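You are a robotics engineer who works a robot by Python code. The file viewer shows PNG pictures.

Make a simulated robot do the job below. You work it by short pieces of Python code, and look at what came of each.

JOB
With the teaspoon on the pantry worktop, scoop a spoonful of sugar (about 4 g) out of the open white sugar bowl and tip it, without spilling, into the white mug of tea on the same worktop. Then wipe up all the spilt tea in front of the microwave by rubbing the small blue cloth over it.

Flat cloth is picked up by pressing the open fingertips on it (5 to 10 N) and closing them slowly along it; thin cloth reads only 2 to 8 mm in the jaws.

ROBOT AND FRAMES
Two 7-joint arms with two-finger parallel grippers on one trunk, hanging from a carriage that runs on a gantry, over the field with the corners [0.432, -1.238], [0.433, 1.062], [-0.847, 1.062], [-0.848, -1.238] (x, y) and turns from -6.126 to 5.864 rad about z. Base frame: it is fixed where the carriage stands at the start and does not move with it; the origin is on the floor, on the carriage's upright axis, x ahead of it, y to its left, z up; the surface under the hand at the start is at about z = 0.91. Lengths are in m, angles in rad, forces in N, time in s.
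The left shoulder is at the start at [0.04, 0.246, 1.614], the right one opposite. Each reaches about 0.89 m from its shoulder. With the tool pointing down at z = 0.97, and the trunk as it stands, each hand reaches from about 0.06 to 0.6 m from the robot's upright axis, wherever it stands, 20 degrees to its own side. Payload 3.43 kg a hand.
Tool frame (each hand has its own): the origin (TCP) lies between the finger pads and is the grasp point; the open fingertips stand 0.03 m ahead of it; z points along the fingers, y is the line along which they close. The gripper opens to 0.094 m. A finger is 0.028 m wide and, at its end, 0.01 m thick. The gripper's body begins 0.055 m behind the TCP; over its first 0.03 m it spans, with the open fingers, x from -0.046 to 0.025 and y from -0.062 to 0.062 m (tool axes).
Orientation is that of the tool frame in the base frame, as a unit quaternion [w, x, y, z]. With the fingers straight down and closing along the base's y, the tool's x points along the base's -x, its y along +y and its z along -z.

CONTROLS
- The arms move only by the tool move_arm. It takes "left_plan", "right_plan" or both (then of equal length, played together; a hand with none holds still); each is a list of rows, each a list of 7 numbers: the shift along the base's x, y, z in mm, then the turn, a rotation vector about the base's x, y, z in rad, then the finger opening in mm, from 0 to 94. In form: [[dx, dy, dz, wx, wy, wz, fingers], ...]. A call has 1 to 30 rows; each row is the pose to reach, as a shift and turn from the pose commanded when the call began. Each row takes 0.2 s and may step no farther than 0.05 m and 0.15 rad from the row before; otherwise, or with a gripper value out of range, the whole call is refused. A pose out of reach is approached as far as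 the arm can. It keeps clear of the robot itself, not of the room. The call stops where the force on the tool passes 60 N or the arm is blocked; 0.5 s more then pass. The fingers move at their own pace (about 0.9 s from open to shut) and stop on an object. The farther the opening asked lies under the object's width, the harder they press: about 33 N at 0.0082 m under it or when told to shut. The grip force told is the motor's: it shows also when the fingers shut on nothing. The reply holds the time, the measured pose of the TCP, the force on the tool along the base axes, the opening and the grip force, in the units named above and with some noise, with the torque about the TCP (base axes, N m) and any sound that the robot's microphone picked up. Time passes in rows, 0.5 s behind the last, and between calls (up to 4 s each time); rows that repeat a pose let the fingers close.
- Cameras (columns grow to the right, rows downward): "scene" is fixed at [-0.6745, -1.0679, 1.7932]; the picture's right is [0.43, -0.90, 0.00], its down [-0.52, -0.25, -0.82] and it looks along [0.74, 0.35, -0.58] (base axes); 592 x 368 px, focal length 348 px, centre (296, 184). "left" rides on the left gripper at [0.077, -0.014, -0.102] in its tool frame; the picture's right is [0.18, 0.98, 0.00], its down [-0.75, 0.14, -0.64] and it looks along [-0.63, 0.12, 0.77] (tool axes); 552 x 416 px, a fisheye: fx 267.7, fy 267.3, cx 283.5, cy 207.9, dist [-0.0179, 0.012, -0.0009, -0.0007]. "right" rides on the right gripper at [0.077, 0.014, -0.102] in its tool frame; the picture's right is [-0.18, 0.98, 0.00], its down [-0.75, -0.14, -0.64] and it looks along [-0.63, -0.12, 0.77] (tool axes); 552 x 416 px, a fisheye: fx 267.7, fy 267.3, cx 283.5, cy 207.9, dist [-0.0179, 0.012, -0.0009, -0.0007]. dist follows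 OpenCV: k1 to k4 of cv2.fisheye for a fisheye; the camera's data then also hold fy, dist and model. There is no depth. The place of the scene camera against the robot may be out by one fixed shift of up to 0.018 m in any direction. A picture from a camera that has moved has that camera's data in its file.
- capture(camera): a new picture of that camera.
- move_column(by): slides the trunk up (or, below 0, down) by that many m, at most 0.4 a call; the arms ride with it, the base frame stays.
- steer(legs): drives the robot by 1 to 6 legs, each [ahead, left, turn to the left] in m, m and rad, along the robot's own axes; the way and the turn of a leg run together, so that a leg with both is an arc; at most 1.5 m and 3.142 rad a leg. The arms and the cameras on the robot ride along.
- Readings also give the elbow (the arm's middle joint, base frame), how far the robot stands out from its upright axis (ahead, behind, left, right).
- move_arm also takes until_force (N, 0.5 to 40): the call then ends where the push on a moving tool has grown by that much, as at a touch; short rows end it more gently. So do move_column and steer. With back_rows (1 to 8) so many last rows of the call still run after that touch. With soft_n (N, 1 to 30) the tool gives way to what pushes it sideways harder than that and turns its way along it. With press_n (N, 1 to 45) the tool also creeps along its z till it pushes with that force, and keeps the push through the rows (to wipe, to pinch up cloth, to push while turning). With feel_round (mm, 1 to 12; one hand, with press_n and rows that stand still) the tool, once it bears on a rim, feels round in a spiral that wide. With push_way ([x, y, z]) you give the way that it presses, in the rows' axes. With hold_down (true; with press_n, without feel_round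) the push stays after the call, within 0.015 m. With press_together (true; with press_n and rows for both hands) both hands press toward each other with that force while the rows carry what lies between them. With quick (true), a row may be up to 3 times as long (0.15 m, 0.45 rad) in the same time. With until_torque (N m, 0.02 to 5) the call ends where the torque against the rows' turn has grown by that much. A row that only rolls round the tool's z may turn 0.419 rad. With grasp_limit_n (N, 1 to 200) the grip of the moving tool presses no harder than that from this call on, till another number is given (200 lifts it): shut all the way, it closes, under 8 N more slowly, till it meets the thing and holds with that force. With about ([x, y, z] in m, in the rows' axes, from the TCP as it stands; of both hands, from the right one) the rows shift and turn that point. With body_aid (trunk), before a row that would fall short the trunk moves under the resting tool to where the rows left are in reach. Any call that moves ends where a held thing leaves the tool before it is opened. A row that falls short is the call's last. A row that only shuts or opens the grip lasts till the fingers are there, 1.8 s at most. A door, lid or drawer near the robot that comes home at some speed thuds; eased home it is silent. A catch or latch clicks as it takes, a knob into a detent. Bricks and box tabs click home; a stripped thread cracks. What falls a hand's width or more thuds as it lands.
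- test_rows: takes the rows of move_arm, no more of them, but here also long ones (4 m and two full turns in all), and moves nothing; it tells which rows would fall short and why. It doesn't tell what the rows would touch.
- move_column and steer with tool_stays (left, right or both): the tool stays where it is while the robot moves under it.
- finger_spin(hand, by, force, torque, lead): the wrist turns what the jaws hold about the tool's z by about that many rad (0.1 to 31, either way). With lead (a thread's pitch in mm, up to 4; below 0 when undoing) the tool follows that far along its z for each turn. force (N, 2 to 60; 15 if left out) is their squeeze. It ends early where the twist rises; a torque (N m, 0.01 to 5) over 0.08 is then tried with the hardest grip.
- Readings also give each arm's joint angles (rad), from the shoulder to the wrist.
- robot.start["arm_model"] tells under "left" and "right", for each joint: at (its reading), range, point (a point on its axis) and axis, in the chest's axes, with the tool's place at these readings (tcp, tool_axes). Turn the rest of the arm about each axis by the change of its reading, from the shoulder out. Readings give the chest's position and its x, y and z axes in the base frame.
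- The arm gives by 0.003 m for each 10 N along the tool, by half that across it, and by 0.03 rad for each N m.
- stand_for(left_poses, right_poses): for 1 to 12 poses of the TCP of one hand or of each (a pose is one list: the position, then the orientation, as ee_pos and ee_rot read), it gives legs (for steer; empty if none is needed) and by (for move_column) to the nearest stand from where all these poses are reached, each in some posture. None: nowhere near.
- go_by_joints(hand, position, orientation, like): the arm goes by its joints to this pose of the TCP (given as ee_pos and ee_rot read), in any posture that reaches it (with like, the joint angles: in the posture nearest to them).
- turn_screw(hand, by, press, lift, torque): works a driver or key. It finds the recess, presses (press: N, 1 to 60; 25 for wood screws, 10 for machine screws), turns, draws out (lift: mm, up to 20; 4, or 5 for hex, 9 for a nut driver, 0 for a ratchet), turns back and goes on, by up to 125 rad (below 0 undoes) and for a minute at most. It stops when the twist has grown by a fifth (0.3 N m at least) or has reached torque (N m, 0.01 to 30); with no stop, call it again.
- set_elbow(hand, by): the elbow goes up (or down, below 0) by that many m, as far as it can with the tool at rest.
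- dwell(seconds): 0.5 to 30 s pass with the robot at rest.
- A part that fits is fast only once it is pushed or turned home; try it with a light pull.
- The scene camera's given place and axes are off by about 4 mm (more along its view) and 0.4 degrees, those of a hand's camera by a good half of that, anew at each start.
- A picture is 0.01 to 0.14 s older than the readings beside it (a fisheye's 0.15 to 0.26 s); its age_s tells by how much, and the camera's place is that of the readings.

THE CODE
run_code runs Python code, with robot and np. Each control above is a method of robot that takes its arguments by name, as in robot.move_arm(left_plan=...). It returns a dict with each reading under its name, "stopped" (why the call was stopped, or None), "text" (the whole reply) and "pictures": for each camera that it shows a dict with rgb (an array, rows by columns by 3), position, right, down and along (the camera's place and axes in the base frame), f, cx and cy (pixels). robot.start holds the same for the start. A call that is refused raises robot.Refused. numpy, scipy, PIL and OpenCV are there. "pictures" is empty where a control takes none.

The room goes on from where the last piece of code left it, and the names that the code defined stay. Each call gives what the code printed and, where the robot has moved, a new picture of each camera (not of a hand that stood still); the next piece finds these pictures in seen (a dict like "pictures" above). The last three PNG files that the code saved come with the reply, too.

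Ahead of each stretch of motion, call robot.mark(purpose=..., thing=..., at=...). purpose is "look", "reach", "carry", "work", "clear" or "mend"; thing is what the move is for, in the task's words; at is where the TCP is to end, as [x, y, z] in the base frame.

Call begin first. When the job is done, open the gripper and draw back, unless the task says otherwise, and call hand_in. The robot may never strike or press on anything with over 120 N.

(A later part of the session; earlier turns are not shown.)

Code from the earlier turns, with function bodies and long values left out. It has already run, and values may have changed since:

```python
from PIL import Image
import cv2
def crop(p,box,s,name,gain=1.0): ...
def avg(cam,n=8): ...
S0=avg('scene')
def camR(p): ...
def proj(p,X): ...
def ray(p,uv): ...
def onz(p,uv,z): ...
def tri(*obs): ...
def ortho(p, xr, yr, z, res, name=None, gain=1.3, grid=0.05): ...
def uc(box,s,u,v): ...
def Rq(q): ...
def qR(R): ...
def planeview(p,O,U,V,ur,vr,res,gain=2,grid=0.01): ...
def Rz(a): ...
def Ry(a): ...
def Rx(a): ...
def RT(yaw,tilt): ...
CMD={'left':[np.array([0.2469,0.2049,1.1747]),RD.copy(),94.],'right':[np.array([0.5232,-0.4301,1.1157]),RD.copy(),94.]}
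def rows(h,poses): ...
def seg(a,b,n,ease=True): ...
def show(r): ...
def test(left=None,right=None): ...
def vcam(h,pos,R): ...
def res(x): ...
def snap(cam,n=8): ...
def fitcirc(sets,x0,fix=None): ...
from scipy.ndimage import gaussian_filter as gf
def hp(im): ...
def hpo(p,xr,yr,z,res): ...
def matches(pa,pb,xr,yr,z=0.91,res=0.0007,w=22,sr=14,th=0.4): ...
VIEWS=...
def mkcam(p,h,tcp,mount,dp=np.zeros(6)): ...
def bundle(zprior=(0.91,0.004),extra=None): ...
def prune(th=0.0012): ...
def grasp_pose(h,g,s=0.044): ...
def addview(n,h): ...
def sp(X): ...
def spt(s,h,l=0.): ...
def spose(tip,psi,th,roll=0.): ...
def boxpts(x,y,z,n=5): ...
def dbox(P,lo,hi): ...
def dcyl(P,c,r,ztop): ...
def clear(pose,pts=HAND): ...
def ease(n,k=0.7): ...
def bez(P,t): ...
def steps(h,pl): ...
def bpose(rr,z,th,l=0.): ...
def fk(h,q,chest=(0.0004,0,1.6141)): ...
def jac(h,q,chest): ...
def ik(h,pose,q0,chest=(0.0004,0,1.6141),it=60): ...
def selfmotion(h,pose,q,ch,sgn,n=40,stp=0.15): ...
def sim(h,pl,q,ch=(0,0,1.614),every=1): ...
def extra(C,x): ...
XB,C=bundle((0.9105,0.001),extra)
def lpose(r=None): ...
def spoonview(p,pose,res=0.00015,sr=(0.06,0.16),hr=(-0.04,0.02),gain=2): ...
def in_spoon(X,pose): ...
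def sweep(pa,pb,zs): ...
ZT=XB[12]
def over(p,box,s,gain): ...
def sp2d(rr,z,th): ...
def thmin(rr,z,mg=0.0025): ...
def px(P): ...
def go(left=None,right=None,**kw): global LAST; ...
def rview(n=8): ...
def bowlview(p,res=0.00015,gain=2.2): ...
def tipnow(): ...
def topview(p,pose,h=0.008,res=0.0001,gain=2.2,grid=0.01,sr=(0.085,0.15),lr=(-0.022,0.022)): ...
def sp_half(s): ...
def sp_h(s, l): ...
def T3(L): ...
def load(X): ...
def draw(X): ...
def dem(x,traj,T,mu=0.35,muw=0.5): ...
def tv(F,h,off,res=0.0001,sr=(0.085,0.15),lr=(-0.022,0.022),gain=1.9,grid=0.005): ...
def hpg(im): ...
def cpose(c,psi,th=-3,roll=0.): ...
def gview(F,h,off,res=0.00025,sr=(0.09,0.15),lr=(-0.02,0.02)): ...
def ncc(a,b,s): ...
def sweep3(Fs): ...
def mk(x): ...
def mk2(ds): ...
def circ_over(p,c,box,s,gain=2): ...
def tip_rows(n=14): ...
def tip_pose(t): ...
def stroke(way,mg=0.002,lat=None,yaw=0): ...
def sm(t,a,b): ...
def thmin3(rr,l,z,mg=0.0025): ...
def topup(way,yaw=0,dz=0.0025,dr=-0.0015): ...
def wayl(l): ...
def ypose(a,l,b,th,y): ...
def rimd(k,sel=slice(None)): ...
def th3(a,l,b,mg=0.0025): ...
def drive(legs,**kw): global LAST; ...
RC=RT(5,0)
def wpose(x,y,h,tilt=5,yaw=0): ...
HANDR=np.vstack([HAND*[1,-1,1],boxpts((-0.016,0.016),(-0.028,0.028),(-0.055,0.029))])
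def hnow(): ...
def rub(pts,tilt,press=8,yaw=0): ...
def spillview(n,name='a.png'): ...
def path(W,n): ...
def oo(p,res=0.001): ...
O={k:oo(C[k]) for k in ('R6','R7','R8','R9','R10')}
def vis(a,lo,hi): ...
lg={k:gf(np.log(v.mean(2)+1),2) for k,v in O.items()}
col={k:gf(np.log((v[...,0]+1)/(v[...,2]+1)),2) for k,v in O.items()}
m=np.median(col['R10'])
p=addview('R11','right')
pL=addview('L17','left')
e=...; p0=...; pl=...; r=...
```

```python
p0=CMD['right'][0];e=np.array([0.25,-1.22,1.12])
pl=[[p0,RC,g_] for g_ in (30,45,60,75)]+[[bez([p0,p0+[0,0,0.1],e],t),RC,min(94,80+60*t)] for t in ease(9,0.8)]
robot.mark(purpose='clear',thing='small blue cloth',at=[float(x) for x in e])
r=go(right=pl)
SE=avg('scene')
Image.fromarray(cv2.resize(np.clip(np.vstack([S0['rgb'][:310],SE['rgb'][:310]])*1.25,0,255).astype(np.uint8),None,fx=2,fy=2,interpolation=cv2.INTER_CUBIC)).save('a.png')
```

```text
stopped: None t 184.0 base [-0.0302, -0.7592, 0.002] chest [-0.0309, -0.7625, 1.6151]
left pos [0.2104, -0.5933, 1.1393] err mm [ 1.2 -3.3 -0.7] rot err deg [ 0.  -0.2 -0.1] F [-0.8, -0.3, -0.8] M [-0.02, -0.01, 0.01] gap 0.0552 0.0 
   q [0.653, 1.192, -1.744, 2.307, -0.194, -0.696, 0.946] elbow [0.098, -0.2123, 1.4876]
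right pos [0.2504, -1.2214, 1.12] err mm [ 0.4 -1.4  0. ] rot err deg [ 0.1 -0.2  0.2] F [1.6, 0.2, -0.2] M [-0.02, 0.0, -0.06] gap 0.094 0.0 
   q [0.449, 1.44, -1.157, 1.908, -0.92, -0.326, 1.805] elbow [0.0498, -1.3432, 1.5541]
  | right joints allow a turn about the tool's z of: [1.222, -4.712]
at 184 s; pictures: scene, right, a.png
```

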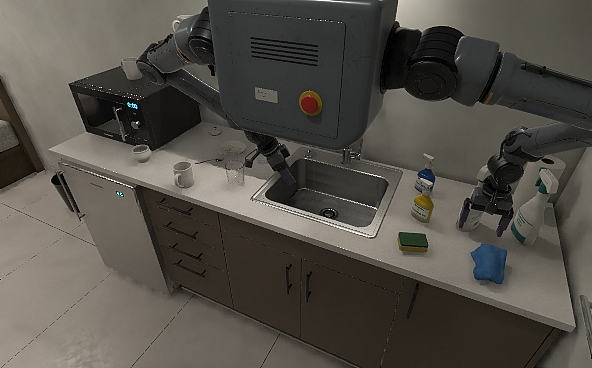

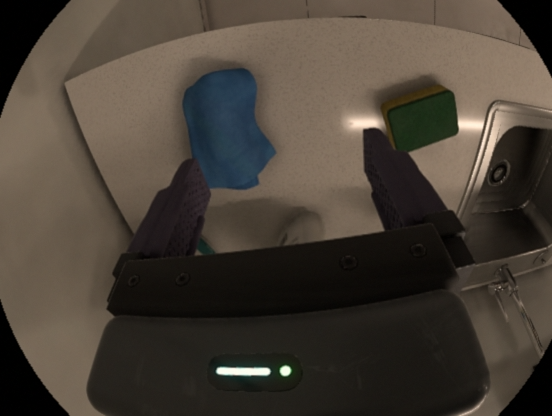

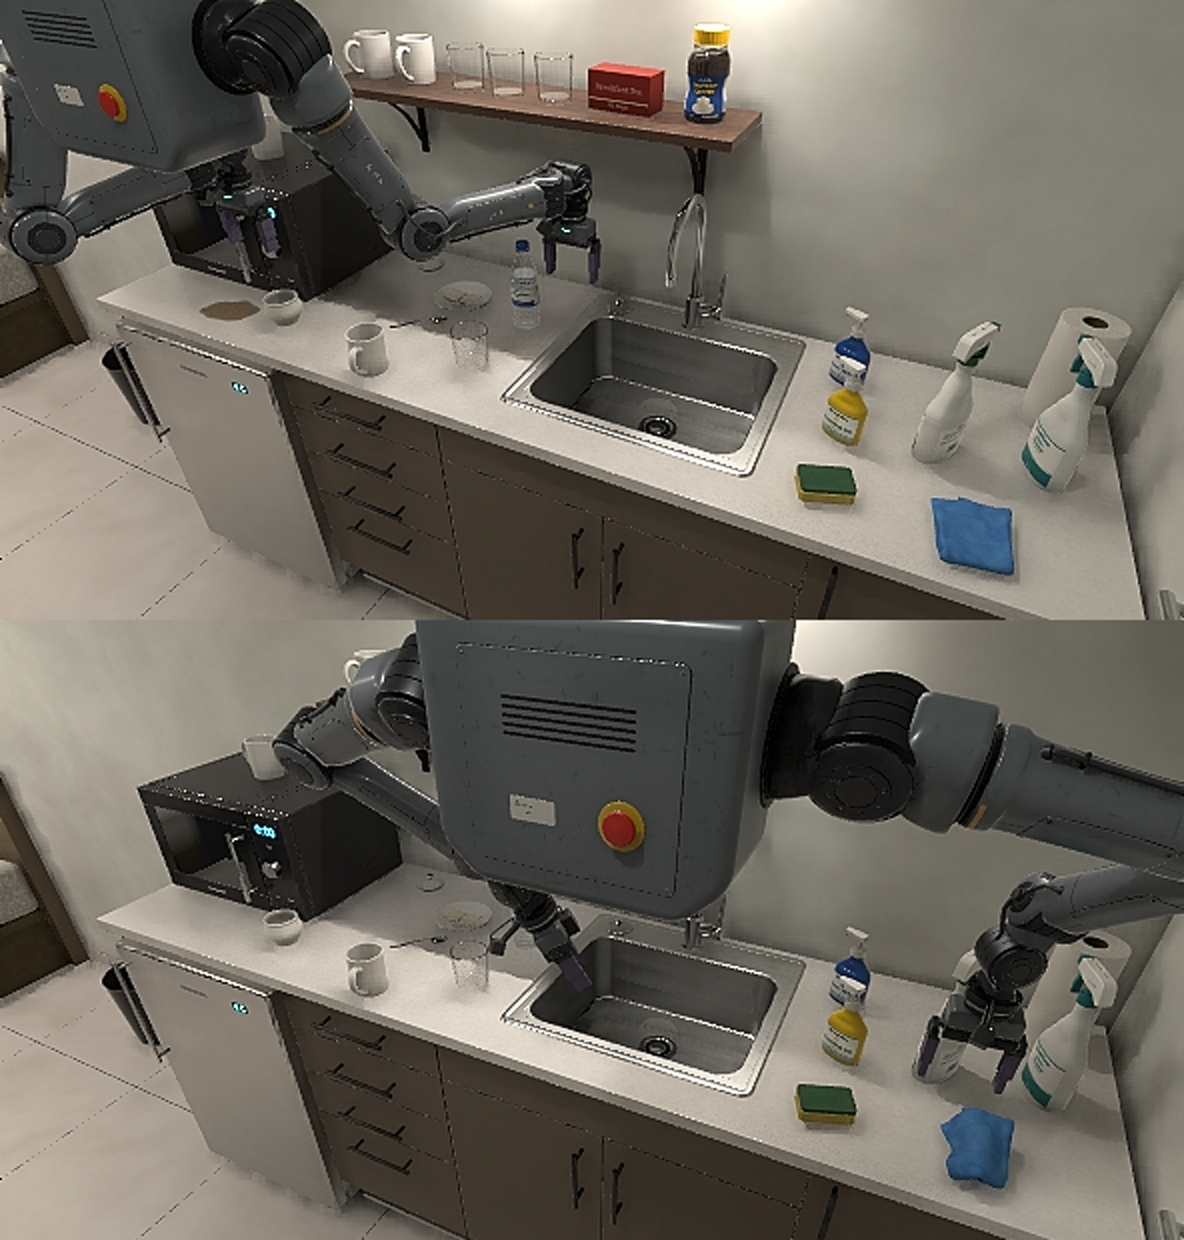

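Request:
hand_in()

```text
Handed in.
```

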